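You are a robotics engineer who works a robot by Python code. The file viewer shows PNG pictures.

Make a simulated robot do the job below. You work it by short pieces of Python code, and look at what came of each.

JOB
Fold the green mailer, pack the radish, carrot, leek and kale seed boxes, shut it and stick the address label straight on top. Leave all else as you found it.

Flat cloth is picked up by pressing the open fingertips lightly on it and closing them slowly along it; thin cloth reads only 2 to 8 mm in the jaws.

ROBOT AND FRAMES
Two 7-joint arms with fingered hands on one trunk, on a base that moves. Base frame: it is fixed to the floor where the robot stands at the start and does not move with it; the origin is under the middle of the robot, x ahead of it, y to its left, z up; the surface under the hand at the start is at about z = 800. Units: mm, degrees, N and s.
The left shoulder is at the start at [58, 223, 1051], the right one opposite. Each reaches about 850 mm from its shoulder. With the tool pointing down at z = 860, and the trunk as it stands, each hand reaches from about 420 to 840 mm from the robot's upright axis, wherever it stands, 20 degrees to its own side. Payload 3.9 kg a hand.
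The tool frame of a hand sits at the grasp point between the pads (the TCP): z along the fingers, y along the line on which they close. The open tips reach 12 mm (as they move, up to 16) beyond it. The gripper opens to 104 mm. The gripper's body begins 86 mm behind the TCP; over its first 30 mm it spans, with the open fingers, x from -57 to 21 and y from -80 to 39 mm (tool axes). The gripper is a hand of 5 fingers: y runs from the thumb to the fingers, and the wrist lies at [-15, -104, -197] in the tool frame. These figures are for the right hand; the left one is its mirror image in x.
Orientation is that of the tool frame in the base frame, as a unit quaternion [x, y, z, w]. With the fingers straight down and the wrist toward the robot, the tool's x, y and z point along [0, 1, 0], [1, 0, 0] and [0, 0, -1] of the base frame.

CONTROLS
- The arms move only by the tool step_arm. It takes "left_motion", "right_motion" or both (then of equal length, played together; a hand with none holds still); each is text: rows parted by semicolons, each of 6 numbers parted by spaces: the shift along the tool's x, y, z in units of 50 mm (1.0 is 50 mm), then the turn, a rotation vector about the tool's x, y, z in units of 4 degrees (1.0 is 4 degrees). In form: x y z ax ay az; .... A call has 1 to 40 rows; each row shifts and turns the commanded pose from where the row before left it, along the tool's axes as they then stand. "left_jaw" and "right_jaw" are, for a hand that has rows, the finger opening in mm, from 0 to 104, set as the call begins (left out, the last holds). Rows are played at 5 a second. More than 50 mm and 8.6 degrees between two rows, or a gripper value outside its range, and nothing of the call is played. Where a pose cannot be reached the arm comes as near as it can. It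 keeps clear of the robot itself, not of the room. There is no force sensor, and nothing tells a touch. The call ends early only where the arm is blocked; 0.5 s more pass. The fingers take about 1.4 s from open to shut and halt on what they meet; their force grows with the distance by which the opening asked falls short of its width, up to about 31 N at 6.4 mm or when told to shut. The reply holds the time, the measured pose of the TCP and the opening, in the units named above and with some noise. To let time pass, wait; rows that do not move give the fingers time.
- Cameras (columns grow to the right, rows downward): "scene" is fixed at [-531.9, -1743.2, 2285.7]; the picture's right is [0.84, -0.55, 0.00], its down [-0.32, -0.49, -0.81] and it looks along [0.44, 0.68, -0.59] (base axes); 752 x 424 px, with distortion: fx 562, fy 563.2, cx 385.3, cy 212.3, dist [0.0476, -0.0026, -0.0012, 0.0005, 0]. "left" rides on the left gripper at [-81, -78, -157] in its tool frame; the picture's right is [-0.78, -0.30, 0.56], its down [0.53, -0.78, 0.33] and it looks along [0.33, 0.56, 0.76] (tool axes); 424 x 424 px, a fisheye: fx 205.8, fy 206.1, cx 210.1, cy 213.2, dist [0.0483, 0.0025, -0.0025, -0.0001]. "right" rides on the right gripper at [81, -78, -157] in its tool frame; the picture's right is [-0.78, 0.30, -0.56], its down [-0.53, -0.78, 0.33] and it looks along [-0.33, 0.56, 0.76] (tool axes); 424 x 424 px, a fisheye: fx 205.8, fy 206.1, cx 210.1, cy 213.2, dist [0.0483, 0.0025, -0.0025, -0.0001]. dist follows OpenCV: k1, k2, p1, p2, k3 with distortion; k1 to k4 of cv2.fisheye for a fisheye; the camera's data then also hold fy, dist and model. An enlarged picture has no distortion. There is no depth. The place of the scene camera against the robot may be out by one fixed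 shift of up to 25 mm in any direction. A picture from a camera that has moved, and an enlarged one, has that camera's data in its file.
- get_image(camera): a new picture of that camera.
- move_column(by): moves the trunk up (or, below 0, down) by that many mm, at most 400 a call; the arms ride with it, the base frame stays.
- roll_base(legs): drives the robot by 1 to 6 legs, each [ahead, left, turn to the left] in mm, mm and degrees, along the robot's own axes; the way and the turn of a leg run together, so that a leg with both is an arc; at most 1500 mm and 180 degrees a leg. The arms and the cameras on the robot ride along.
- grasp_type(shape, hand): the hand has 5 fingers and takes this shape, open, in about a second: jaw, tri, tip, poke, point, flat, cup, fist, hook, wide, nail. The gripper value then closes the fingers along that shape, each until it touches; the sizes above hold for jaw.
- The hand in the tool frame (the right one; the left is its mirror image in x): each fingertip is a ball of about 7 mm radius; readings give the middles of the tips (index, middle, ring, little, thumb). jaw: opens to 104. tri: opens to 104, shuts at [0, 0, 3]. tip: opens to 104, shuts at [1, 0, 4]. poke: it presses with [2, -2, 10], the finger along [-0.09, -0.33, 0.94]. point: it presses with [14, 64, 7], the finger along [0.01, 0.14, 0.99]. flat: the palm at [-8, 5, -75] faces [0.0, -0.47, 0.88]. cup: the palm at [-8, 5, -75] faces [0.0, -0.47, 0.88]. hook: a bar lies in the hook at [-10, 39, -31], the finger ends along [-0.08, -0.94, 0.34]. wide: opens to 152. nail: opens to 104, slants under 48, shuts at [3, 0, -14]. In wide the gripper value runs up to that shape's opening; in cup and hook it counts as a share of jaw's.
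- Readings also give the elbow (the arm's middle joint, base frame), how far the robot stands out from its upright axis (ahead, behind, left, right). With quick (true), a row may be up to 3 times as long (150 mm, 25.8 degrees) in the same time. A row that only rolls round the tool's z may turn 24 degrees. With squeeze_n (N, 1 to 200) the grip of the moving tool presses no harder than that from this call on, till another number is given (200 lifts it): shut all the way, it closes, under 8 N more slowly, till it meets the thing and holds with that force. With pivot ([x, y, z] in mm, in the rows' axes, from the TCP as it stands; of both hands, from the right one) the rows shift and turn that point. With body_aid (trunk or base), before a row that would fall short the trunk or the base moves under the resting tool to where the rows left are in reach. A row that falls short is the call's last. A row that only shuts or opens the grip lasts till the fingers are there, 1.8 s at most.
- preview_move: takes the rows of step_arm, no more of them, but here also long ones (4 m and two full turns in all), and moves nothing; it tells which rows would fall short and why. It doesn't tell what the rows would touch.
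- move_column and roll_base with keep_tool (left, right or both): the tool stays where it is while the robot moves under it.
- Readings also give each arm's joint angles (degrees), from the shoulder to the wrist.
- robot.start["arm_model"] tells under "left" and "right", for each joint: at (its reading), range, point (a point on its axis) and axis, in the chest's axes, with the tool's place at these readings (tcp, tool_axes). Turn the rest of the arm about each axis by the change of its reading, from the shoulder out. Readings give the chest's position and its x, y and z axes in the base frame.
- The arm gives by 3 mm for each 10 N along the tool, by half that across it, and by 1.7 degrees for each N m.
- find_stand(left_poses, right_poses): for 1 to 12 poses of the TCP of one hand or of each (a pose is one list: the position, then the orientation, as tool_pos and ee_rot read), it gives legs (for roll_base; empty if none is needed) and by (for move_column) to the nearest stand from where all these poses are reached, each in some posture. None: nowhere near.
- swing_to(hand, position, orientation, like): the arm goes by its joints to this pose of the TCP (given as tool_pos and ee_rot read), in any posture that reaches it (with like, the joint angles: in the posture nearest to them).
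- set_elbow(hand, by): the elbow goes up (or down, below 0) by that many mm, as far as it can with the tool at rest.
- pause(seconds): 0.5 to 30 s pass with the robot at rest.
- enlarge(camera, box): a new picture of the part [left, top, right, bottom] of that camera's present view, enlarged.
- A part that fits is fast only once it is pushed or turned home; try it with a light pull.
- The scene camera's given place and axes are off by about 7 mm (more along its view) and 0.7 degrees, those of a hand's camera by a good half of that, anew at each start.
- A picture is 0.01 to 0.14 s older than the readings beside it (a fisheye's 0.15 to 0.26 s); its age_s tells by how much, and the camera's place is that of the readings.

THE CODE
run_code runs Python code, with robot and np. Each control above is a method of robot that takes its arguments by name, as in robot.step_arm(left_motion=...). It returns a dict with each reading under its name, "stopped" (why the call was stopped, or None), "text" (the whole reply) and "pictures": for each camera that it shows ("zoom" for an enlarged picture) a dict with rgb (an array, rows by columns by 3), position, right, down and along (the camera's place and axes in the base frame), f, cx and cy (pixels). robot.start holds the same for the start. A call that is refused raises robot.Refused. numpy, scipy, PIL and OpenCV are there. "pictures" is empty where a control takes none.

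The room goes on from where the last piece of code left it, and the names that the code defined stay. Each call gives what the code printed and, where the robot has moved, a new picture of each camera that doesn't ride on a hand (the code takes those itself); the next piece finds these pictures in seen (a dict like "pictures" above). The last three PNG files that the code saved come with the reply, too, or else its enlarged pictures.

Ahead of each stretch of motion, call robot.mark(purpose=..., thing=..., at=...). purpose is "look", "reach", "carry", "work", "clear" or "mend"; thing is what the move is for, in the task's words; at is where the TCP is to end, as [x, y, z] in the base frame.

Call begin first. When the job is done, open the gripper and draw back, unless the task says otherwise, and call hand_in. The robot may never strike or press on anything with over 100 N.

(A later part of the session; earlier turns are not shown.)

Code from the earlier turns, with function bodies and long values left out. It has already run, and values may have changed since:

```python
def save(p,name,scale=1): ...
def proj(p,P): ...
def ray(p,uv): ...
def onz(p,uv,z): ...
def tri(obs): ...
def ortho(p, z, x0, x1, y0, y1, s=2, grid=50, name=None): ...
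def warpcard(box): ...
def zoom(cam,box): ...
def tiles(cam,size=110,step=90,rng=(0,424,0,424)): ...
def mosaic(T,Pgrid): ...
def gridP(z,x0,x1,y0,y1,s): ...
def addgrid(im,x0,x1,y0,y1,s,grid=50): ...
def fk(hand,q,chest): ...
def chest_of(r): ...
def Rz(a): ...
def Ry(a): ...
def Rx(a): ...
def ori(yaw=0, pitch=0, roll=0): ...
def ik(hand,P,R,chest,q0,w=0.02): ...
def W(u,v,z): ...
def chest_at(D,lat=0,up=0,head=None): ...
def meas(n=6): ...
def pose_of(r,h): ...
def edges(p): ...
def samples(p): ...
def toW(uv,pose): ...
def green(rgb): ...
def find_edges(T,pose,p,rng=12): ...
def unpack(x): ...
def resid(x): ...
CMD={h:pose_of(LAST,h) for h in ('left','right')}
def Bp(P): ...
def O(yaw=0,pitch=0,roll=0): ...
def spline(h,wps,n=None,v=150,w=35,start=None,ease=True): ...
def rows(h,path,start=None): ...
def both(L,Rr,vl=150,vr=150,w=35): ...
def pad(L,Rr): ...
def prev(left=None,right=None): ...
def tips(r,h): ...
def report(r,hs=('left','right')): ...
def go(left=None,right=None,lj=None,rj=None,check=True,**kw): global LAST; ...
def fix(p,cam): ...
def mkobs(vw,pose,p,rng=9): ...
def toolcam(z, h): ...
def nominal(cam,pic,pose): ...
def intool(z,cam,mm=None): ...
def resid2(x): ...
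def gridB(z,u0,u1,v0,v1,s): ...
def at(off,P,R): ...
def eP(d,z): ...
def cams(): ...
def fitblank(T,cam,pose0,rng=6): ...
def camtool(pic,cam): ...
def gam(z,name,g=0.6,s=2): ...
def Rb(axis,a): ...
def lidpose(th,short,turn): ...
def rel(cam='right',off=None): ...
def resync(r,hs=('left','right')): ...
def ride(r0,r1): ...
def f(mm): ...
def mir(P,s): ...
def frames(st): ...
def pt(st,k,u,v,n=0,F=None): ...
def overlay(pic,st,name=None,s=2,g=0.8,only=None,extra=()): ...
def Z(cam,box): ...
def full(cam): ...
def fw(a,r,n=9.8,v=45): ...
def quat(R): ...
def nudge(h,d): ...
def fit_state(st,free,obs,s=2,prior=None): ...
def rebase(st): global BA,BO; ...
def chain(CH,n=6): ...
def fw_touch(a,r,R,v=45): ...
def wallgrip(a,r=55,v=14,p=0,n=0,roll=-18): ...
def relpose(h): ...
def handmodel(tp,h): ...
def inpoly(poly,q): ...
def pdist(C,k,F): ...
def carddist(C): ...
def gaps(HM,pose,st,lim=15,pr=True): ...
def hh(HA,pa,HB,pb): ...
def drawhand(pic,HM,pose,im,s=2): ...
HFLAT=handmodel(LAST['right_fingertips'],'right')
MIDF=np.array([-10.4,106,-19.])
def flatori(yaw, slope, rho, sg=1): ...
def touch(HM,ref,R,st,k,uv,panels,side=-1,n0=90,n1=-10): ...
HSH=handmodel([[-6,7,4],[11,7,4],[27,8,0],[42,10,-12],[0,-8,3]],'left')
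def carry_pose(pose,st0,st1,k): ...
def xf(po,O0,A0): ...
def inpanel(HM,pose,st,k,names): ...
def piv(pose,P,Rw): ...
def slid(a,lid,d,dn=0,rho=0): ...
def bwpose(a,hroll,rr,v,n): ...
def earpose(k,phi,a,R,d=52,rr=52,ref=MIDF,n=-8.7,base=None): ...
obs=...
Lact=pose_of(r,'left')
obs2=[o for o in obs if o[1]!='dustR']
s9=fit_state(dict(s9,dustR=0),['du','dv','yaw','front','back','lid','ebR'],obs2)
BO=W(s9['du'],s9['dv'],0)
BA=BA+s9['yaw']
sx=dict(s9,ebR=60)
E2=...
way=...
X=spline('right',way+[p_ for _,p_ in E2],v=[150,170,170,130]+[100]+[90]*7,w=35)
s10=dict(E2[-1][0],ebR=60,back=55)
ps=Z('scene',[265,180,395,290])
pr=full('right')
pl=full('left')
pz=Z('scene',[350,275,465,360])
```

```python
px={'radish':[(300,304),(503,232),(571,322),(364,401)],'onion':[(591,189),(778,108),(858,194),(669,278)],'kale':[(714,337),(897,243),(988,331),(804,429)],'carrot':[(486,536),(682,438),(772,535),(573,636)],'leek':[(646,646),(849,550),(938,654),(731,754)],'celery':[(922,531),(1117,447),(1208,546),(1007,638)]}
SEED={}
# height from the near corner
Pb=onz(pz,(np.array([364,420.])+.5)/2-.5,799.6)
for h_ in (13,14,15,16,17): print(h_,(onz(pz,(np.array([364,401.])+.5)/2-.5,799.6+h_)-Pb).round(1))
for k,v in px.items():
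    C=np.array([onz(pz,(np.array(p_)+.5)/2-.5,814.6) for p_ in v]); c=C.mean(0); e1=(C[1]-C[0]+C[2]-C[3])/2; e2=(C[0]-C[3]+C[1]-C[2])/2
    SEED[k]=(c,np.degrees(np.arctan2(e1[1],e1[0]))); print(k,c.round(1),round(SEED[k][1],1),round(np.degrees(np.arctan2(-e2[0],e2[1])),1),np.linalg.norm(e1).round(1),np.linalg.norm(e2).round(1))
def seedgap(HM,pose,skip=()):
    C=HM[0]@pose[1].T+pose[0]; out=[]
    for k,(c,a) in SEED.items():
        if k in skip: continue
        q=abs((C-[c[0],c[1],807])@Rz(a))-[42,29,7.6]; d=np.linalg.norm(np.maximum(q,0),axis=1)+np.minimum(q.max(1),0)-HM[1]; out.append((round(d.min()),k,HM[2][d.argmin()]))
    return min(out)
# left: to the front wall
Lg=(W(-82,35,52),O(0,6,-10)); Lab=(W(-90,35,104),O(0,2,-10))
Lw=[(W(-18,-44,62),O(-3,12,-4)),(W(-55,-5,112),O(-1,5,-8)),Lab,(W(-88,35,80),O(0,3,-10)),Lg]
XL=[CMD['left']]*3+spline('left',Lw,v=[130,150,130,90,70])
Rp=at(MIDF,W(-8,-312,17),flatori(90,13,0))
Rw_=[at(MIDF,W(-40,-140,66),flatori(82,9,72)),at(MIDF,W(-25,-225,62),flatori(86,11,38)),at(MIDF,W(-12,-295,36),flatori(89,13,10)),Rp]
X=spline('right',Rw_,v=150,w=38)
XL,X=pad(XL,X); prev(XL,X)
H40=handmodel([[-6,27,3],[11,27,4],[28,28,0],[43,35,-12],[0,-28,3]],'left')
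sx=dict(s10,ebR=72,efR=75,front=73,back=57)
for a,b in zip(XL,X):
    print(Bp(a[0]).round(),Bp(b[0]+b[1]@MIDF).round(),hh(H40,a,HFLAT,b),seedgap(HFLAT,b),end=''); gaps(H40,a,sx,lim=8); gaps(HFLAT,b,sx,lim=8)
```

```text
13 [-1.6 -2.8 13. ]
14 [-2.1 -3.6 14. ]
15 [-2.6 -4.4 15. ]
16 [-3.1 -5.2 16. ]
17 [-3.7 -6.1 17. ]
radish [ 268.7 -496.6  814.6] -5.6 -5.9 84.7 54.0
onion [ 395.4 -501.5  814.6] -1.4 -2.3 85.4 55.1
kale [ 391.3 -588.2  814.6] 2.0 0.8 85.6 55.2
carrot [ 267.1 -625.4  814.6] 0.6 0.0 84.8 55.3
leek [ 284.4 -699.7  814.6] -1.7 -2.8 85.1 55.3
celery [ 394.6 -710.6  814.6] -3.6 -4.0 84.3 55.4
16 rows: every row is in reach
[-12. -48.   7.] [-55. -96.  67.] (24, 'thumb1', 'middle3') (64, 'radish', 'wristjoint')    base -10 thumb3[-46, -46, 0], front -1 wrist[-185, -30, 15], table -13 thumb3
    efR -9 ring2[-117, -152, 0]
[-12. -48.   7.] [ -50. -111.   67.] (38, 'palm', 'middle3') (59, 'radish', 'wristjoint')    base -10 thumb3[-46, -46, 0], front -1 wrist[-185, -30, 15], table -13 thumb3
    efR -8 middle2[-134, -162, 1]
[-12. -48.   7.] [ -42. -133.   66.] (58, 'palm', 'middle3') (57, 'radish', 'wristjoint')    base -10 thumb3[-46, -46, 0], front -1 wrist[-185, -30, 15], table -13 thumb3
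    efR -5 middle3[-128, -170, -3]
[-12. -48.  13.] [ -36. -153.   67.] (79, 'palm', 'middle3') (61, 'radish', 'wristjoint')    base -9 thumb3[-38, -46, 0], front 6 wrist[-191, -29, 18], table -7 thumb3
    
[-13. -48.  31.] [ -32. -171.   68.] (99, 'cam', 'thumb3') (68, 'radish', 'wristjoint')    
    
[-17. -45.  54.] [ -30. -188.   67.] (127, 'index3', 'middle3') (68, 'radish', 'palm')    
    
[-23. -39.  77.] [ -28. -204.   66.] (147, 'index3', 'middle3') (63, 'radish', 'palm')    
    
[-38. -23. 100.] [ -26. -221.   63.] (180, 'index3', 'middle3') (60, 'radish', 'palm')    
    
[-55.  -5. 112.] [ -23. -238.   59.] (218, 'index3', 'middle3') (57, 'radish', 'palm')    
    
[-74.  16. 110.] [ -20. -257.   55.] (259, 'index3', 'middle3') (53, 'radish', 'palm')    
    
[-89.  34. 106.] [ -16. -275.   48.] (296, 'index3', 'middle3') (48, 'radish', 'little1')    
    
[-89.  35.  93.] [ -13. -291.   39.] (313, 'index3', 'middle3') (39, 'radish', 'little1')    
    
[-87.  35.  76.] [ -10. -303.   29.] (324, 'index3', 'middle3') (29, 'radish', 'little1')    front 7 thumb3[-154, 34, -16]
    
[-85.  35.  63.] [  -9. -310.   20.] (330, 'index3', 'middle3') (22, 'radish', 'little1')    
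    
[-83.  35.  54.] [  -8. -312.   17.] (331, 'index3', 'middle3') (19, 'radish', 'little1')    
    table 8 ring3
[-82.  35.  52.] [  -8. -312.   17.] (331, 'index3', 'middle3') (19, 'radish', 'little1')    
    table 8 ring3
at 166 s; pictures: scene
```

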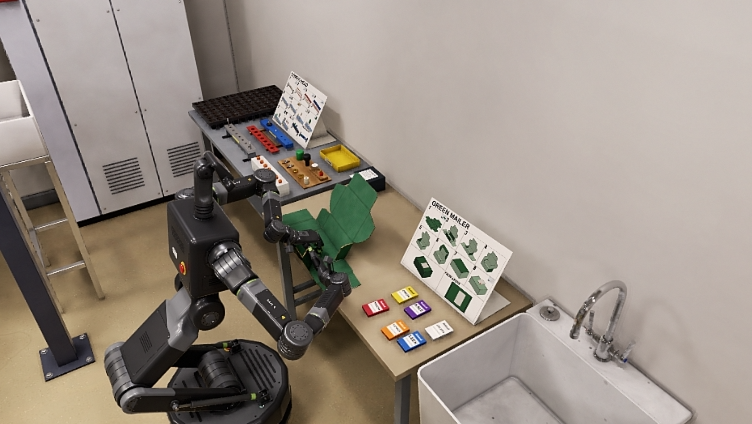

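```python
Lw=[(W(-18,-44,62),O(-3,12,-4)),(W(-55,-5,112),O(-1,5,-8)),(W(-91,35,104),O(0,2,-10)),(W(-89,35,80),O(0,3,-10)),Lg]
XL=[CMD['left']]*2+spline('left',Lw,v=[130,150,130,80,60])
X=spline('right',Rw_,v=150,w=38)
robot.mark(purpose='reach',thing='front wall of the green mailer',at=[float(x) for x in Lg[0]])
r=go(XL,X,lj=50)
ps=Z('scene',[265,180,395,290]); pr=full('right'); pl=full('left')
overlay(ps,sx,'a.png'); overlay(pr,sx,'b.png'); overlay(pl,sx,'c.png')
```

```text
15 rows: every row is in reach
t 169.7 stopped: None
left B [-82.3  35.6  52.6] err [-0.3  0.6  0.6] [0.2 0.4 0.1] w 50.4 idx [-49.9  29.4  53. ] thumb [-114.7   34.    46.6] q [ 90  34 -85 142  41 -95 101] elb [ 121.  334. 1003.]
    tips [[-5.7, 32.3, 3.8], [10.9, 31.5, 4.4], [27.6, 33.3, 1.4], [42.3, 35.3, -12.4], [-1.0, -32.8, 3.0]]
right B [ -18.9 -405.8  -28.5] err [-0.5  3.6  0.5] [ 0.3 -0.3 -0.4] w 0.0 idx [ -30.3 -318.4   21.9] thumb [ -60.2 -364.3   31.7] q [ 29  74 -23  82 128 -84 -92] elb [-106. -593.  965.]
    tips [[11.6, 97.6, -25.4], [-10.5, 100.8, -13.0], [-32.4, 98.4, -24.0], [-54.8, 74.8, -35.4], [41.2, 55.8, -47.3]]
at 170 s; pictures: scene, a.png, b.png, c.png
```

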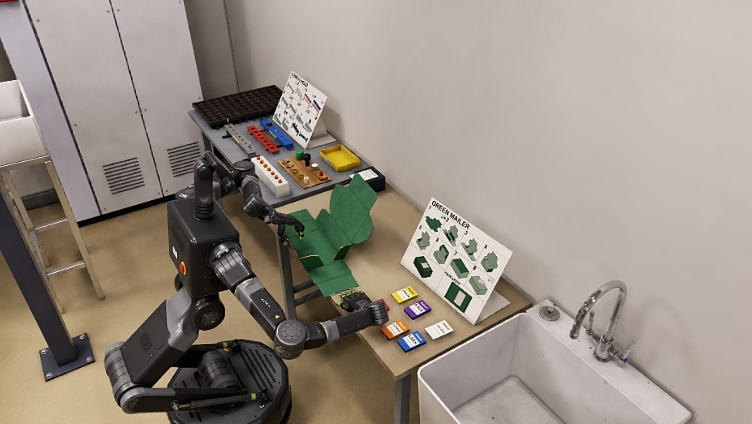

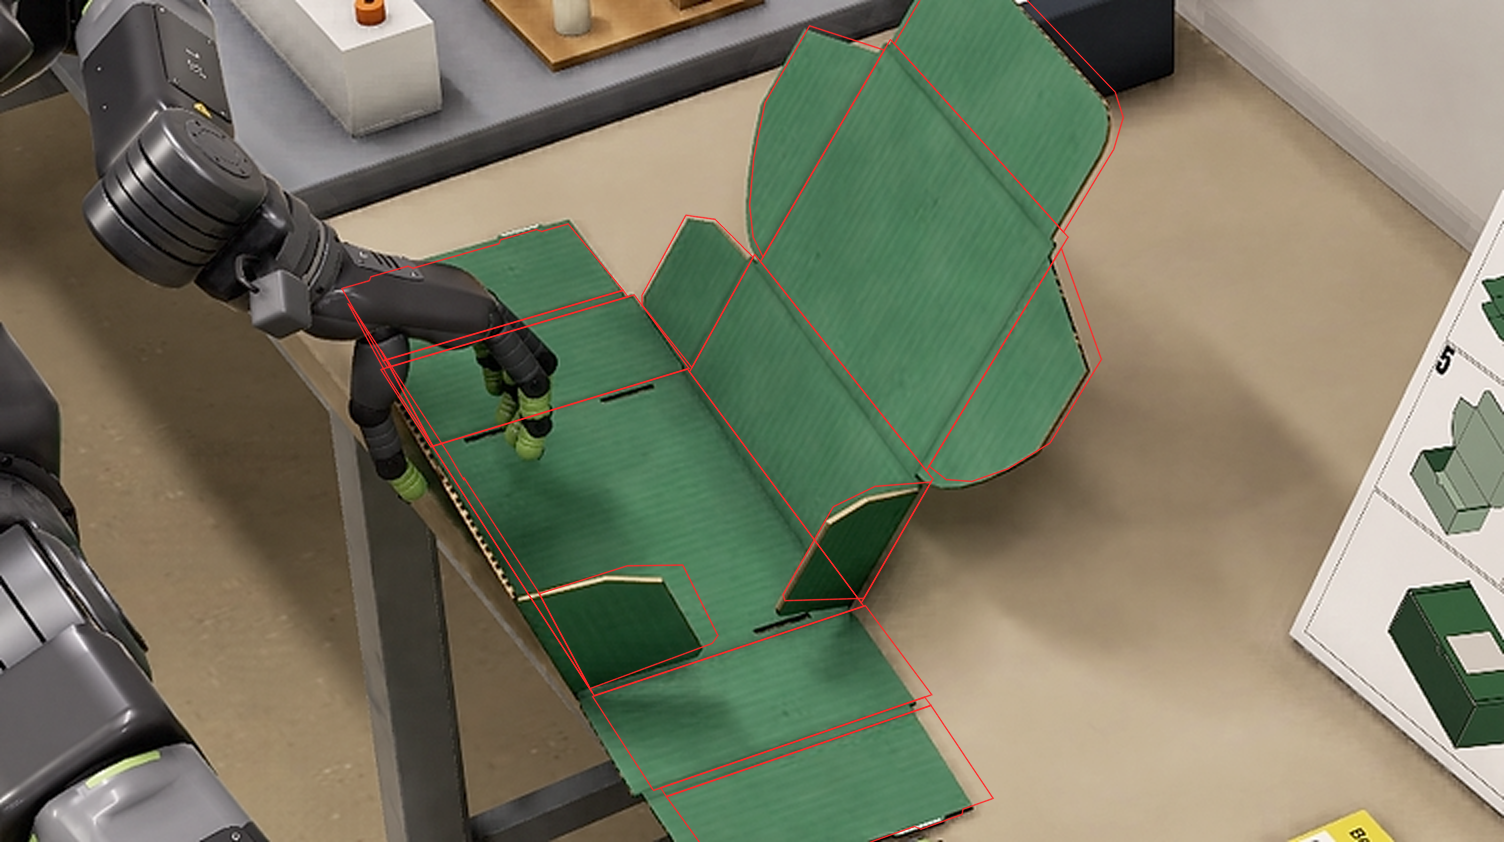

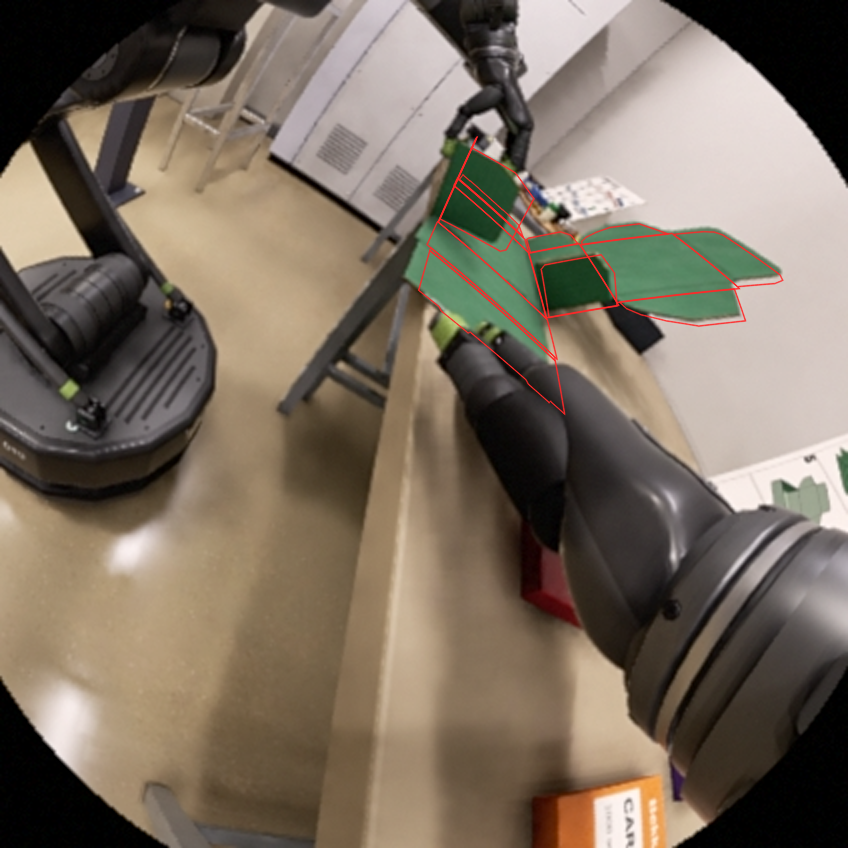

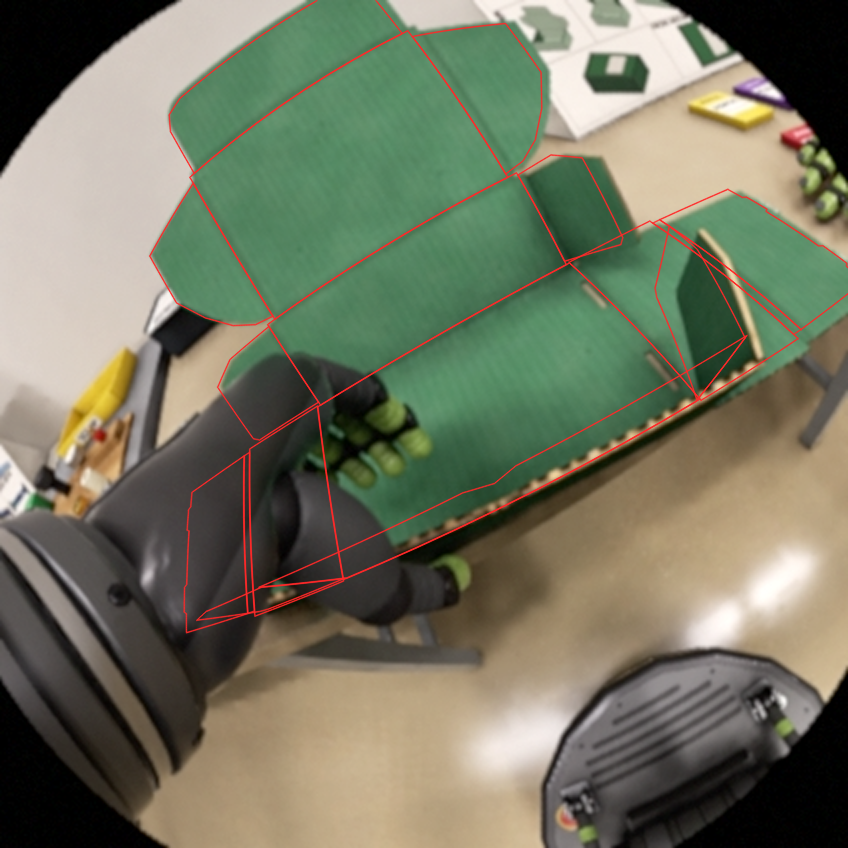

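```python
obs=[(ps,'base',(25,111.6),(602,400)),(ps,'base',(56.5,111.6),(653,386)),(ps,'base',(-56.5,111.6),(466,439)),(ps,'base',(25,-111.6),(755,630)),(ps,'base',(56.5,-111.6),(808,615)),
 (ps,'inL',(71,285.2),(569,220)),(ps,'inR',(71,-285.2),(973,808)),(ps,'lid',(308,107.7),(888,44)),(ps,'lid',(308,-107.7),(1056,243)),(ps,'lid',(158,-107.7),(917,473)),(ps,'ebR',(140,-187.5),(828,521)),(ps,'ebR',(84,-187.5),(778,611)),(ps,'efR',(-140,-187.5),(661,579)),(ps,'efR',(-84,-187.5),(702,648)),(ps,'front',(-158,-115.6),(518,598)),
 (pl,'ebR',(140,-187.5),(601,158)),(pl,'efR',(-140,-187.5),(702,232)),(pl,'front',(-158,-115.6),(760,362)),(pl,'inR',(71,-285.2),(739,191)),(pl,'base',(25,-111.6),(604,305)),(pl,'base',(-25,-111.6),(648,356))]
s11=fit_state(sx,['du','dv','yaw','front','back','lid','ebR','efR'],obs)
print(np.array([Bp(t_) for t_ in tips(r,'right')]).round())
BO=W(s11['du'],s11['dv'],0); BA=BA+s11['yaw']; s11.update(du=0,dv=0,yaw=0); print(BO,BA); print(Bp(CMD['left'][0]))
```

```text
{'du': -5.3, 'dv': 0.1, 'yaw': -1.3, 'front': 70.0, 'back': 57.4, 'lid': -2.0, 'ebR': 64.7, 'efR': 67.2} res [ 0.3  1.   0.9  0.4 -0.3  1.3  0.1  0.8  1.1 -0.4  0.6  2.   0.1 -1.1
 -0.5 -0.2  0.4  0.8 -2.1  1.9  0.4  0.7  0.2 -0.6 -0.5  0.5 -0.6  0.
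 -1.5 -0.9 -0.8 -0.4 -0.4 -0.2  0.3 -1.4 -0.9  2.1 -0.1  1.4 -1.9 -1.7]
[[ -30. -318.   22.]
 [  -8. -312.   11.]
 [  14. -318.   21.]
 [  36. -343.   26.]
 [ -60. -364.   32.]]
[243.79411008 -63.31276106 799.4       ] -6.2695371913692455
[-77.41385246  33.17122649  52.        ]
at 170 s; pictures: none, as the robot has not moved
```

```python
Lg=(W(-77,33,52),O(0,8,-10))
robot.mark(purpose='reach',thing='front wall of the green mailer',at=[float(x) for x in Lg[0]])
r=go(spline('left',[Lg],n=1),None,lj=0,squeeze_n=25)
r=robot.step_arm(left_motion='0 0 0 0 0 0'); report(r)
sg_=dict(s11,front=89)
sl2=dict(s11,front=76,tilt=16,du=30,yaw=3,back=54)
Ll=carry_pose(CMD['left'],sg_,sl2,'front'); print(Bp(Ll[0]),Ll[1][:,2].round(2))
XL=spline('left',[Ll],v=70); prev(XL,None)
```

```text
1 rows: every row is in reach
t 170.4 stopped: None
left B [-76.4  34.5  53.9] err [0.6 1.5 1.9] [0.3 0.3 0.4] w 36.4 idx [-52.1  28.5  54.2] thumb [-102.    33.9   46.9] q [ 90  34 -86 143  38 -95 100] elb [ 120.  335. 1002.]
    tips [[-5.5, 24.1, 3.9], [11.2, 23.7, 4.4], [28.3, 23.2, 1.6], [42.6, 26.5, -11.5], [0.2, -26.3, 3.5]]
right B [  -5.  -406.2  -28.4] err [-0.9  3.6  0.6] [ 0.3 -0.3 -0.6] w 0.0 idx [ -17.9 -319.    22. ] thumb [ -47.  -365.5   31.8] q [ 29  74 -23  82 128 -84 -92] elb [-108. -592.  965.]
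    tips [[11.6, 97.6, -25.4], [-9.9, 103.0, -14.9], [-32.4, 98.4, -24.0], [-54.8, 74.8, -35.4], [41.2, 55.8, -47.3]]
t 171.3 stopped: None
left B [-76.5  34.5  53.8] err [0.5 1.5 1.8] [0.3 0.3 0.4] w 12.6 idx [-62.9  27.9  52.7] thumb [-93.1  33.5  48.6] q [ 90  34 -86 143  38 -95 100] elb [ 120.  335. 1002.]
    tips [[-6.1, 13.3, 4.0], [10.9, 9.7, 3.6], [27.8, 5.6, -0.4], [43.3, 11.5, -11.3], [-0.4, -17.1, 3.1]]
right B [  -4.9 -406.1  -28.3] err [-0.8  3.6  0.7] [ 0.3 -0.4 -0.5] w 0.0 idx [ -18.  -319.    22.1] thumb [ -47.1 -365.5   31.8] q [ 29  74 -23  82 128 -84 -92] elb [-108. -592.  965.]
    tips [[11.6, 97.6, -25.4], [-9.9, 103.0, -14.9], [-32.4, 98.4, -24.0], [-54.8, 74.8, -35.4], [41.2, 55.8, -47.3]]
[-40.04559968  29.37435309  94.37949249] [ 0.08 -0.18 -0.98]
5 rows: every row is in reach
at 172 s; pictures: scene
```

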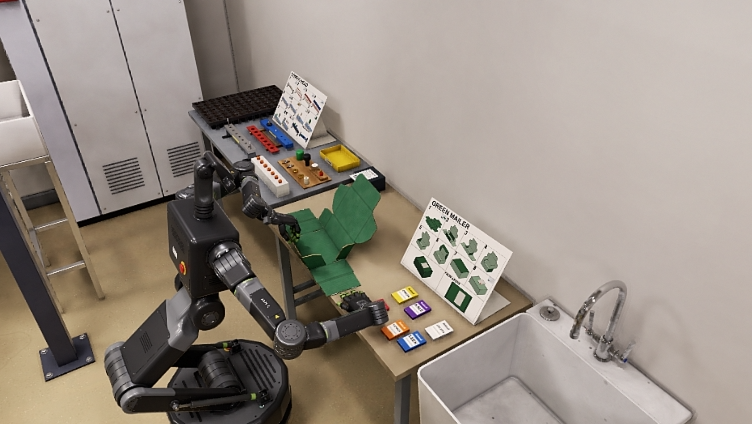

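```python
XL=[CMD['left']]*2+spline('left',[Ll],v=70)
robot.mark(purpose='work',thing='front of the green mailer, to free the right side flap',at=[float(x) for x in Ll[0]])
r=go(XL,None)
ps=Z('scene',[265,180,405,300]); pr=full('right'); pl=full('left')
overlay(ps,sl2,'a.png'); overlay(pr,sl2,'b.png'); overlay(pl,sl2,'c.png')
```

```text
7 rows: every row is in reach
t 173.3 stopped: None
left B [-38.9  30.   96.2] err [1.1 0.7 1.8] [-0.1  0.2  0. ] w 0.0 idx [-34.7  25.5  94.4] thumb [-45.6  27.9  94.1] q [ 95  32 -80 134  50 -94  96] elb [ 131.  326. 1034.]
    tips [[-4.3, 3.8, 2.9], [6.9, 3.8, 3.8], [27.1, 2.6, -0.7], [41.9, 1.5, -13.0], [-1.5, -6.9, 1.8]]
right B [  -4.9 -407.1  -29.5] err [-0.8  2.7 -0.5] [ 0.3 -0.3 -0.5] w 0.0 idx [ -17.9 -319.9   20.9] thumb [ -47.  -366.4   30.7] q [ 29  74 -23  82 128 -84 -92] elb [-108. -590.  963.]
    tips [[11.6, 97.6, -25.4], [-9.9, 103.0, -14.9], [-32.4, 98.4, -24.0], [-54.8, 74.8, -35.4], [41.2, 55.8, -47.3]]
at 173 s; pictures: scene, a.png, b.png, c.png
```

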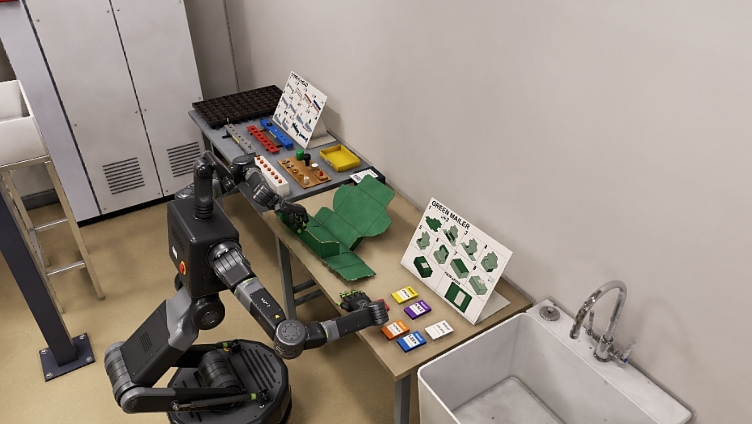

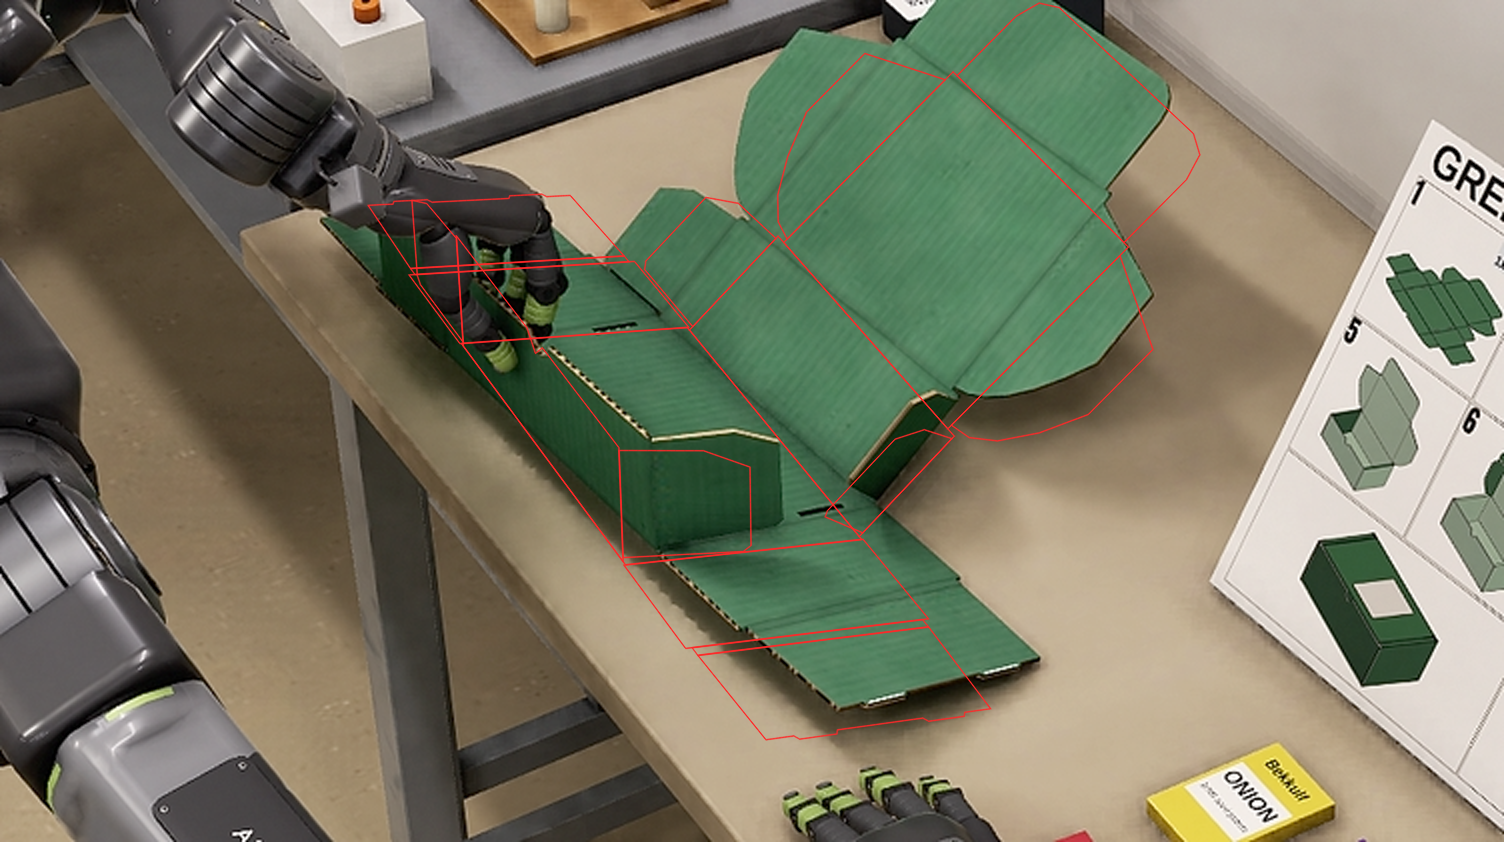

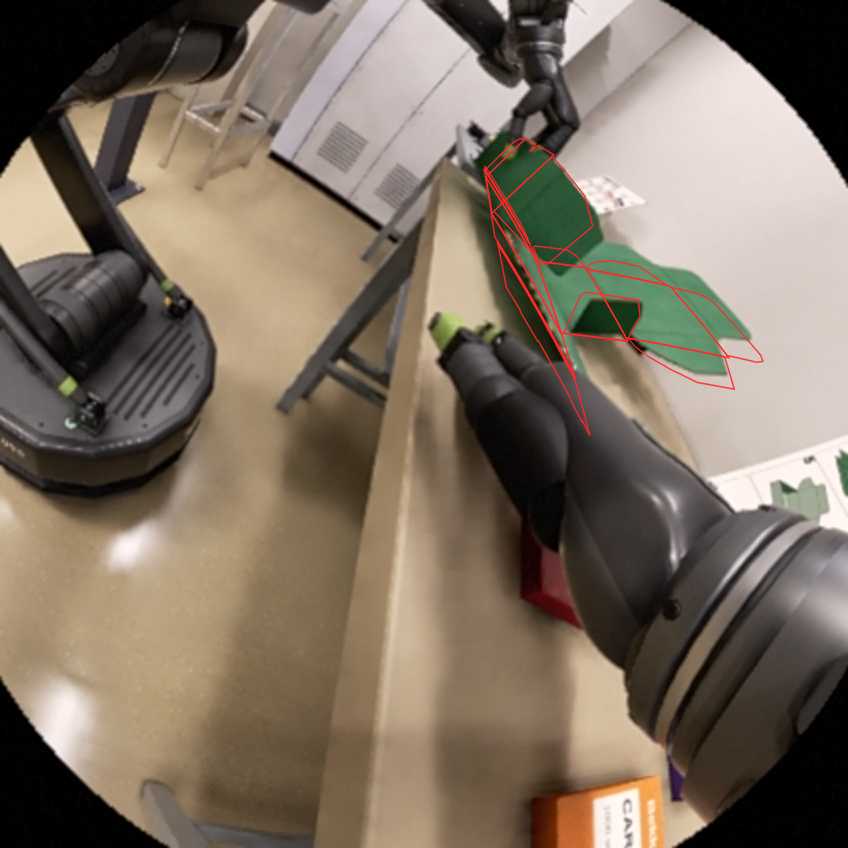

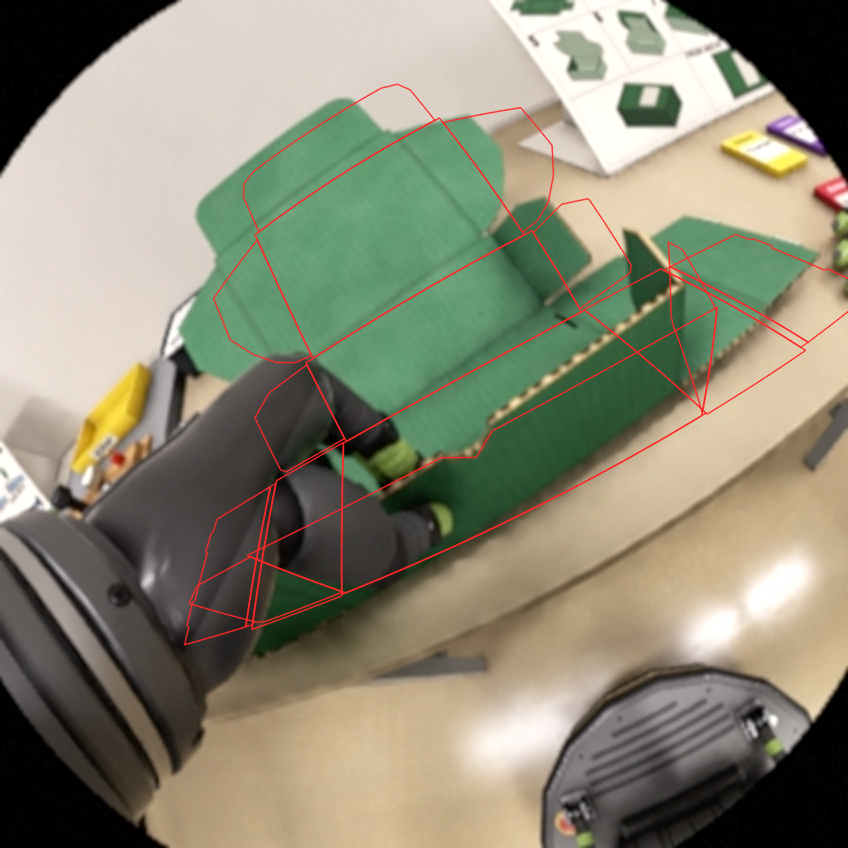

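```python
obs=[(ps,'base',(25,111.6),(593,329)),(ps,'base',(56.5,111.6),(637,324)),(ps,'base',(25,-111.6),(799,514)),(ps,'base',(56.5,-111.6),(843,507)),
 (ps,'inR',(71,-285.2),(1040,658)),(ps,'inR',(-71,-285.2),(836,707)),(ps,'lid',(308,107.7),(897,40)),(ps,'lid',(308,-107.7),(1111,192)),(ps,'lid',(158,-107.7),(954,389)),(ps,'ebR',(140,-187.5),(915,400)),(ps,'ebR',(84,-187.5),(850,480)),(ps,'efR',(-140,-187.5),(778,440)),(ps,'efR',(-84,-187.5),(783,522)),(ps,'front',(-158,-115.6),(651,439)),(ps,'inL',(-71,285.2),(322,219)),
 (pl,'ebR',(140,-187.5),(545,199)),(pl,'efR',(-140,-187.5),(627,231)),(pl,'front',(-158,-115.6),(681,285)),(pl,'inR',(71,-285.2),(686,217)),(pl,'inR',(-71,-285.2),(819,254)),(pl,'front',(-158,-11),(491,418))]
s12=fit_state(dict(sl2,yaw=12,du=35,dv=15),['du','dv','dz','yaw','tilt','roll','front','back','lid','ebR','efR','outR'],obs)
overlay(ps,s12,'a.png'); overlay(pr,s12,'b.png')
print(Bp(CMD['left'][0])); gaps(handmodel(r['left_fingertips'],'left'),pose_of(r,'left'),s12)
```

```text
{'du': 35.5, 'dv': 9.8, 'dz': 0.8, 'yaw': 10.8, 'tilt': 15.2, 'roll': 0.2, 'front': 75.2, 'back': 53.3, 'lid': 0.1, 'ebR': 65.1, 'efR': 67.7, 'outR': 0.8} res [ 1.3  1.2  0.3 -0.1  0.1  0.6 -0.3 -0.6  0.5 -1.6  1.4 -0.4  1.4 -2.2
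 -0.4  1.  -1.3  1.  -1.   1.6  1.  -0.7  0.3  1.5 -0.8 -1.2  0.2 -0.8
 -0.9  0.8 -0.9 -0.2 -0.3 -0.4  1.3 -1.1 -0.6  1.2  1.8  0.9 -1.3  0.9]
[-40.04559968  29.37435309  94.37949249]
    front -5 thumb3[-128, 33, -5]
at 173 s; pictures: a.png, b.png
```

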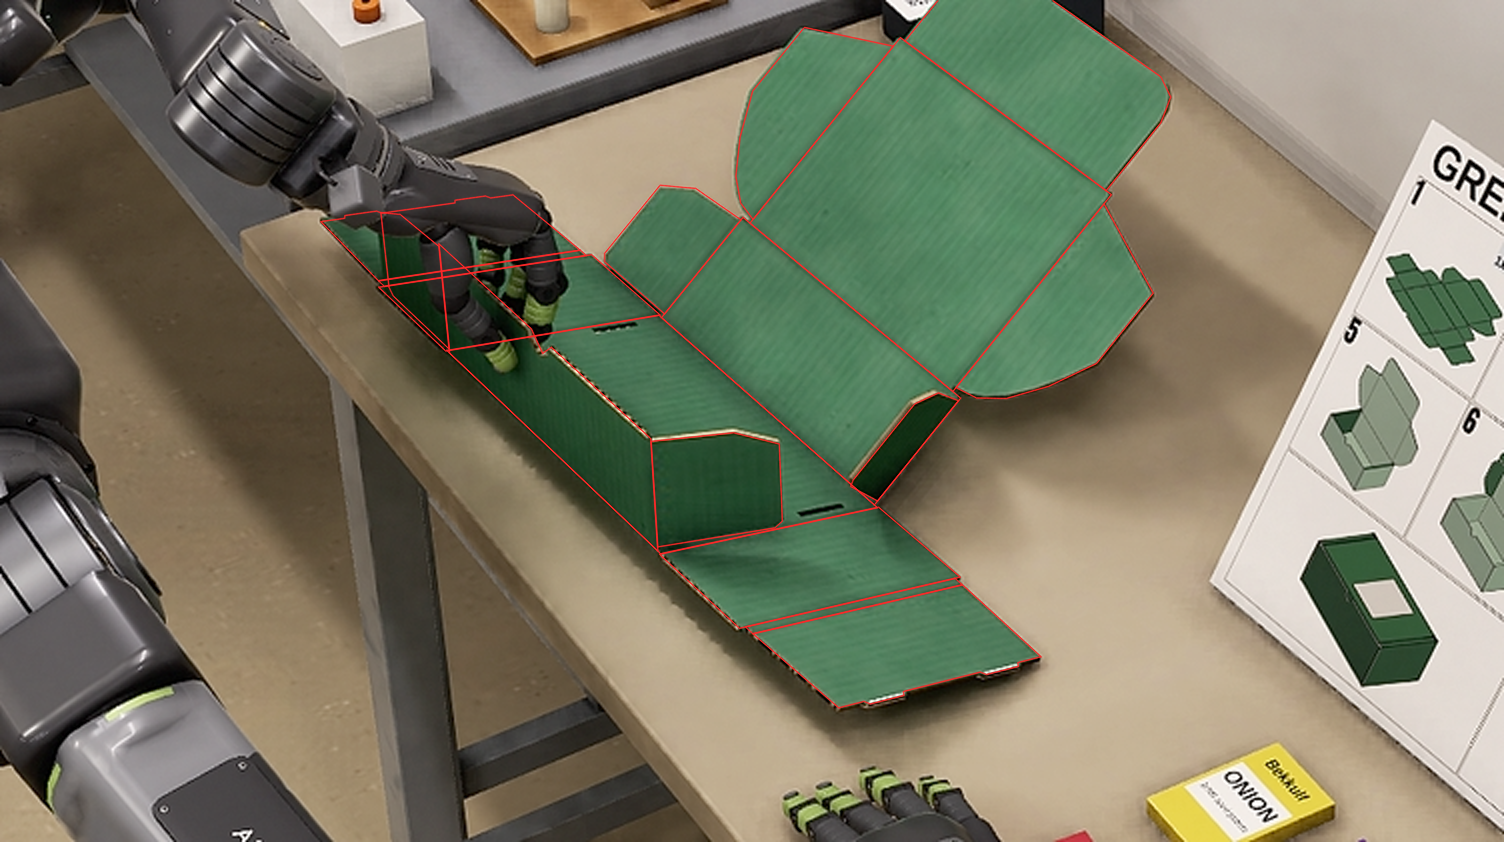

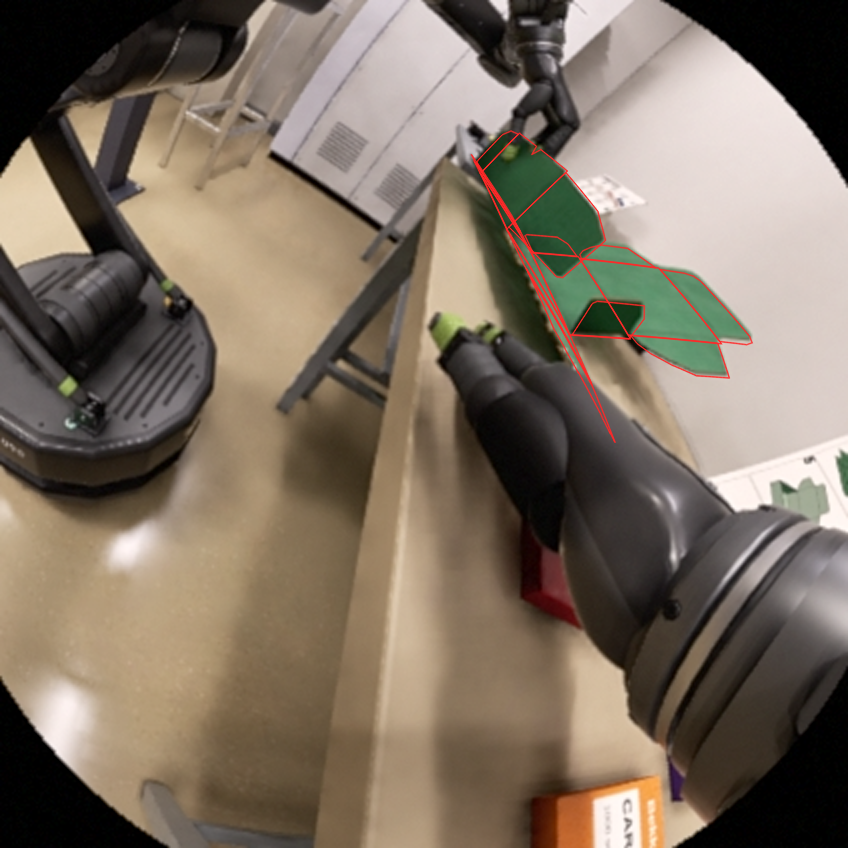

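```python
BO=W(s12['du'],s12['dv'],0); BA=BA+s12['yaw']; s12.update(du=0,dv=0,yaw=0); print(BO,BA)
sf=dict(s12,tilt=0,dz=0,roll=0,front=91,back=56,outR=0)
Ld=carry_pose(CMD['left'],s12,sf,'front'); Lpress=(Ld[0]+[0,0,-8],Ld[1]); print(Bp(Ld[0]))
Ra=at(MIDF,W(-48,-305,15),flatori(86,10,0)); Rb_=at(MIDF,W(-46,-258,13),flatori(86,9,0))
def flappose(sd_,al,t1,t2,R,u=-20,vf=262,ref=MIDF,n=-8.5,base=None):
    sv=1 if sd_=='L' else -1; st=dict(base or sf); st['out'+sd_]=al; st['top'+sd_]=t1; st['in'+sd_]=t2
    if al>60: st['eb'+sd_]=max(st['eb'+sd_],min(al,90)); st['ef'+sd_]=max(st['ef'+sd_],min(al,90))
    return st,at(ref,pt(st,'in'+sd_,u,sv*vf,n),R)
F1=[flappose('R',al,t,t,flatori(y,sl_,0),u=u,vf=vf) for al,t,y,sl_,u,vf in ((18,4,86,8,-42,257),(35,5,87,8,-33,258),(55,5,88,8,-23,260),(72,5,88,8,-17,262),(88,5,88,10,-15,262))]
HLs=handmodel(r['left_fingertips'],'left')
for p_ in (Ra,Rb_): print(seedgap(HFLAT,p_),end=''); gaps(HFLAT,p_,s12,lim=10)
for st_,p_ in F1: print(st_['outR'],Bp(p_[0]+p_[1]@MIDF).round(),hh(HLs,Ld,HFLAT,p_),seedgap(HFLAT,p_),end=''); gaps(HFLAT,p_,st_,lim=10)
X0=spline('right',[Ra,Rb_],v=90); XL=[CMD['left']]*len(X0)+spline('left',[Lpress],v=70)
X=X0+[Rb_]*(len(XL)-len(X0))
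X2=spline('right',[p_ for _,p_ in F1],v=90,start=Rb_); print(len(X),len(X2)); prev(*pad(XL,X+X2))
```

```text
[280.16493323 -57.44003421 799.4       ] 4.55372829060933
[-75.40490265  33.59944963  53.07421641]
(7, 'radish', 'thumb1')    table 5 ring3
(6, 'radish', 'thumb1')    inR 2 ring2[-29, -292, -12], table 3 ring3
18 [ -42. -251.   44.] (266, 'index2', 'middle3') (34, 'radish', 'thumb1')    inR -0 middle3[-42, -257, -8]
35 [ -33. -233.   83.] (248, 'index1', 'middle3') (76, 'radish', 'thumb1')    inR -0 middle3[-33, -258, -9]
55 [ -23. -199.  119.] (216, 'index1', 'middle3') (121, 'radish', 'wrist')    inR -0 middle3[-23, -260, -8]
72 [ -17. -161.  139.] (181, 'index1', 'middle3') (152, 'radish', 'wrist')    inR -0 middle3[-17, -262, -8]
88 [ -15. -122.  146.] (143, 'index1', 'middle3') (178, 'radish', 'wrist')    inR -0 middle3[-15, -262, -9]
12 14
26 rows: every row is in reach
at 173 s; pictures: scene
```

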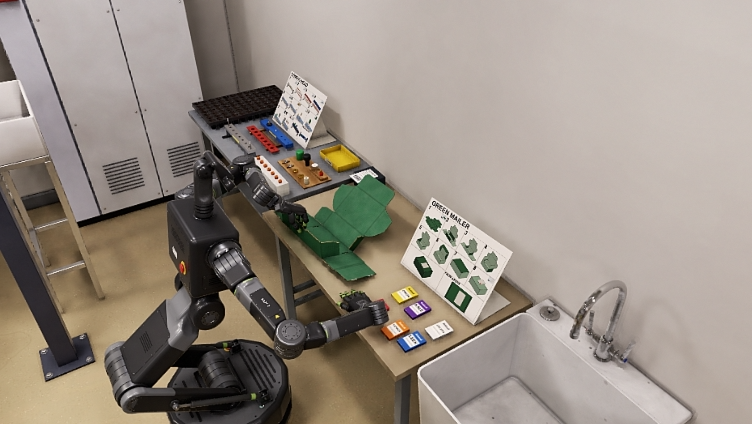

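```python
Ra=at(MIDF,W(-49,-305,16),flatori(86,13,3)); Rb_=at(MIDF,W(-48,-259,15),flatori(86,12,3))
for p_ in (Ra,Rb_): print(seedgap(HFLAT,p_),end=''); gaps(HFLAT,p_,s12,lim=10)
X0=spline('right',[Ra,Rb_],v=90); XL=[CMD['left']]*(len(X0)-1)+spline('left',[Lpress],v=70)
robot.mark(purpose='reach',thing='right side flap of the green mailer',at=[float(x) for x in Rb_[0]])
r=go(XL,X0)
s13=dict(sf,outR=8,topR=2,inR=2)
ps=Z('scene',[265,180,405,300]); pr=full('right'); pl=full('left')
overlay(ps,s13,'a.png'); overlay(pr,s13,'b.png'); overlay(pl,s13,'c.png')
```

```text
(16, 'radish', 'thumb1')    table 6 ring3
(16, 'radish', 'thumb1')    inR 1 ring2[-31, -293, -10], table 5 ring3
11 rows: every row is in reach
t 176.8 stopped: None
left B [-74.7  34.6  51.8] err [0.7 1.  6.7] [-0.2 -0.5  0.2] w 0.0 idx [-70.1  25.7  51.1] thumb [-82.   33.2  49.5] q [ 90  33 -84 135  41 -92  98] elb [ 125.  331. 1003.]
    tips [[-7.8, 5.6, 2.7], [10.0, 3.0, 2.7], [26.4, 0.8, -0.4], [41.9, 1.5, -13.0], [-2.0, -7.3, 2.1]]
right B [ -68.9 -350.7  -31.9] err [-0.4  3.5  0.1] [ 0.1 -0.1 -0.2] w 0.0 idx [ -70.6 -263.6   20.2] thumb [-103.5 -307.2   31. ] q [ 46  60 -30  76 118 -92 -84] elb [ -44. -559.  921.]
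    tips [[11.6, 97.6, -25.4], [-9.9, 103.0, -14.9], [-32.4, 98.4, -24.0], [-54.8, 74.8, -35.4], [41.2, 55.8, -47.3]]
at 177 s; pictures: scene, a.png, b.png, c.png
```

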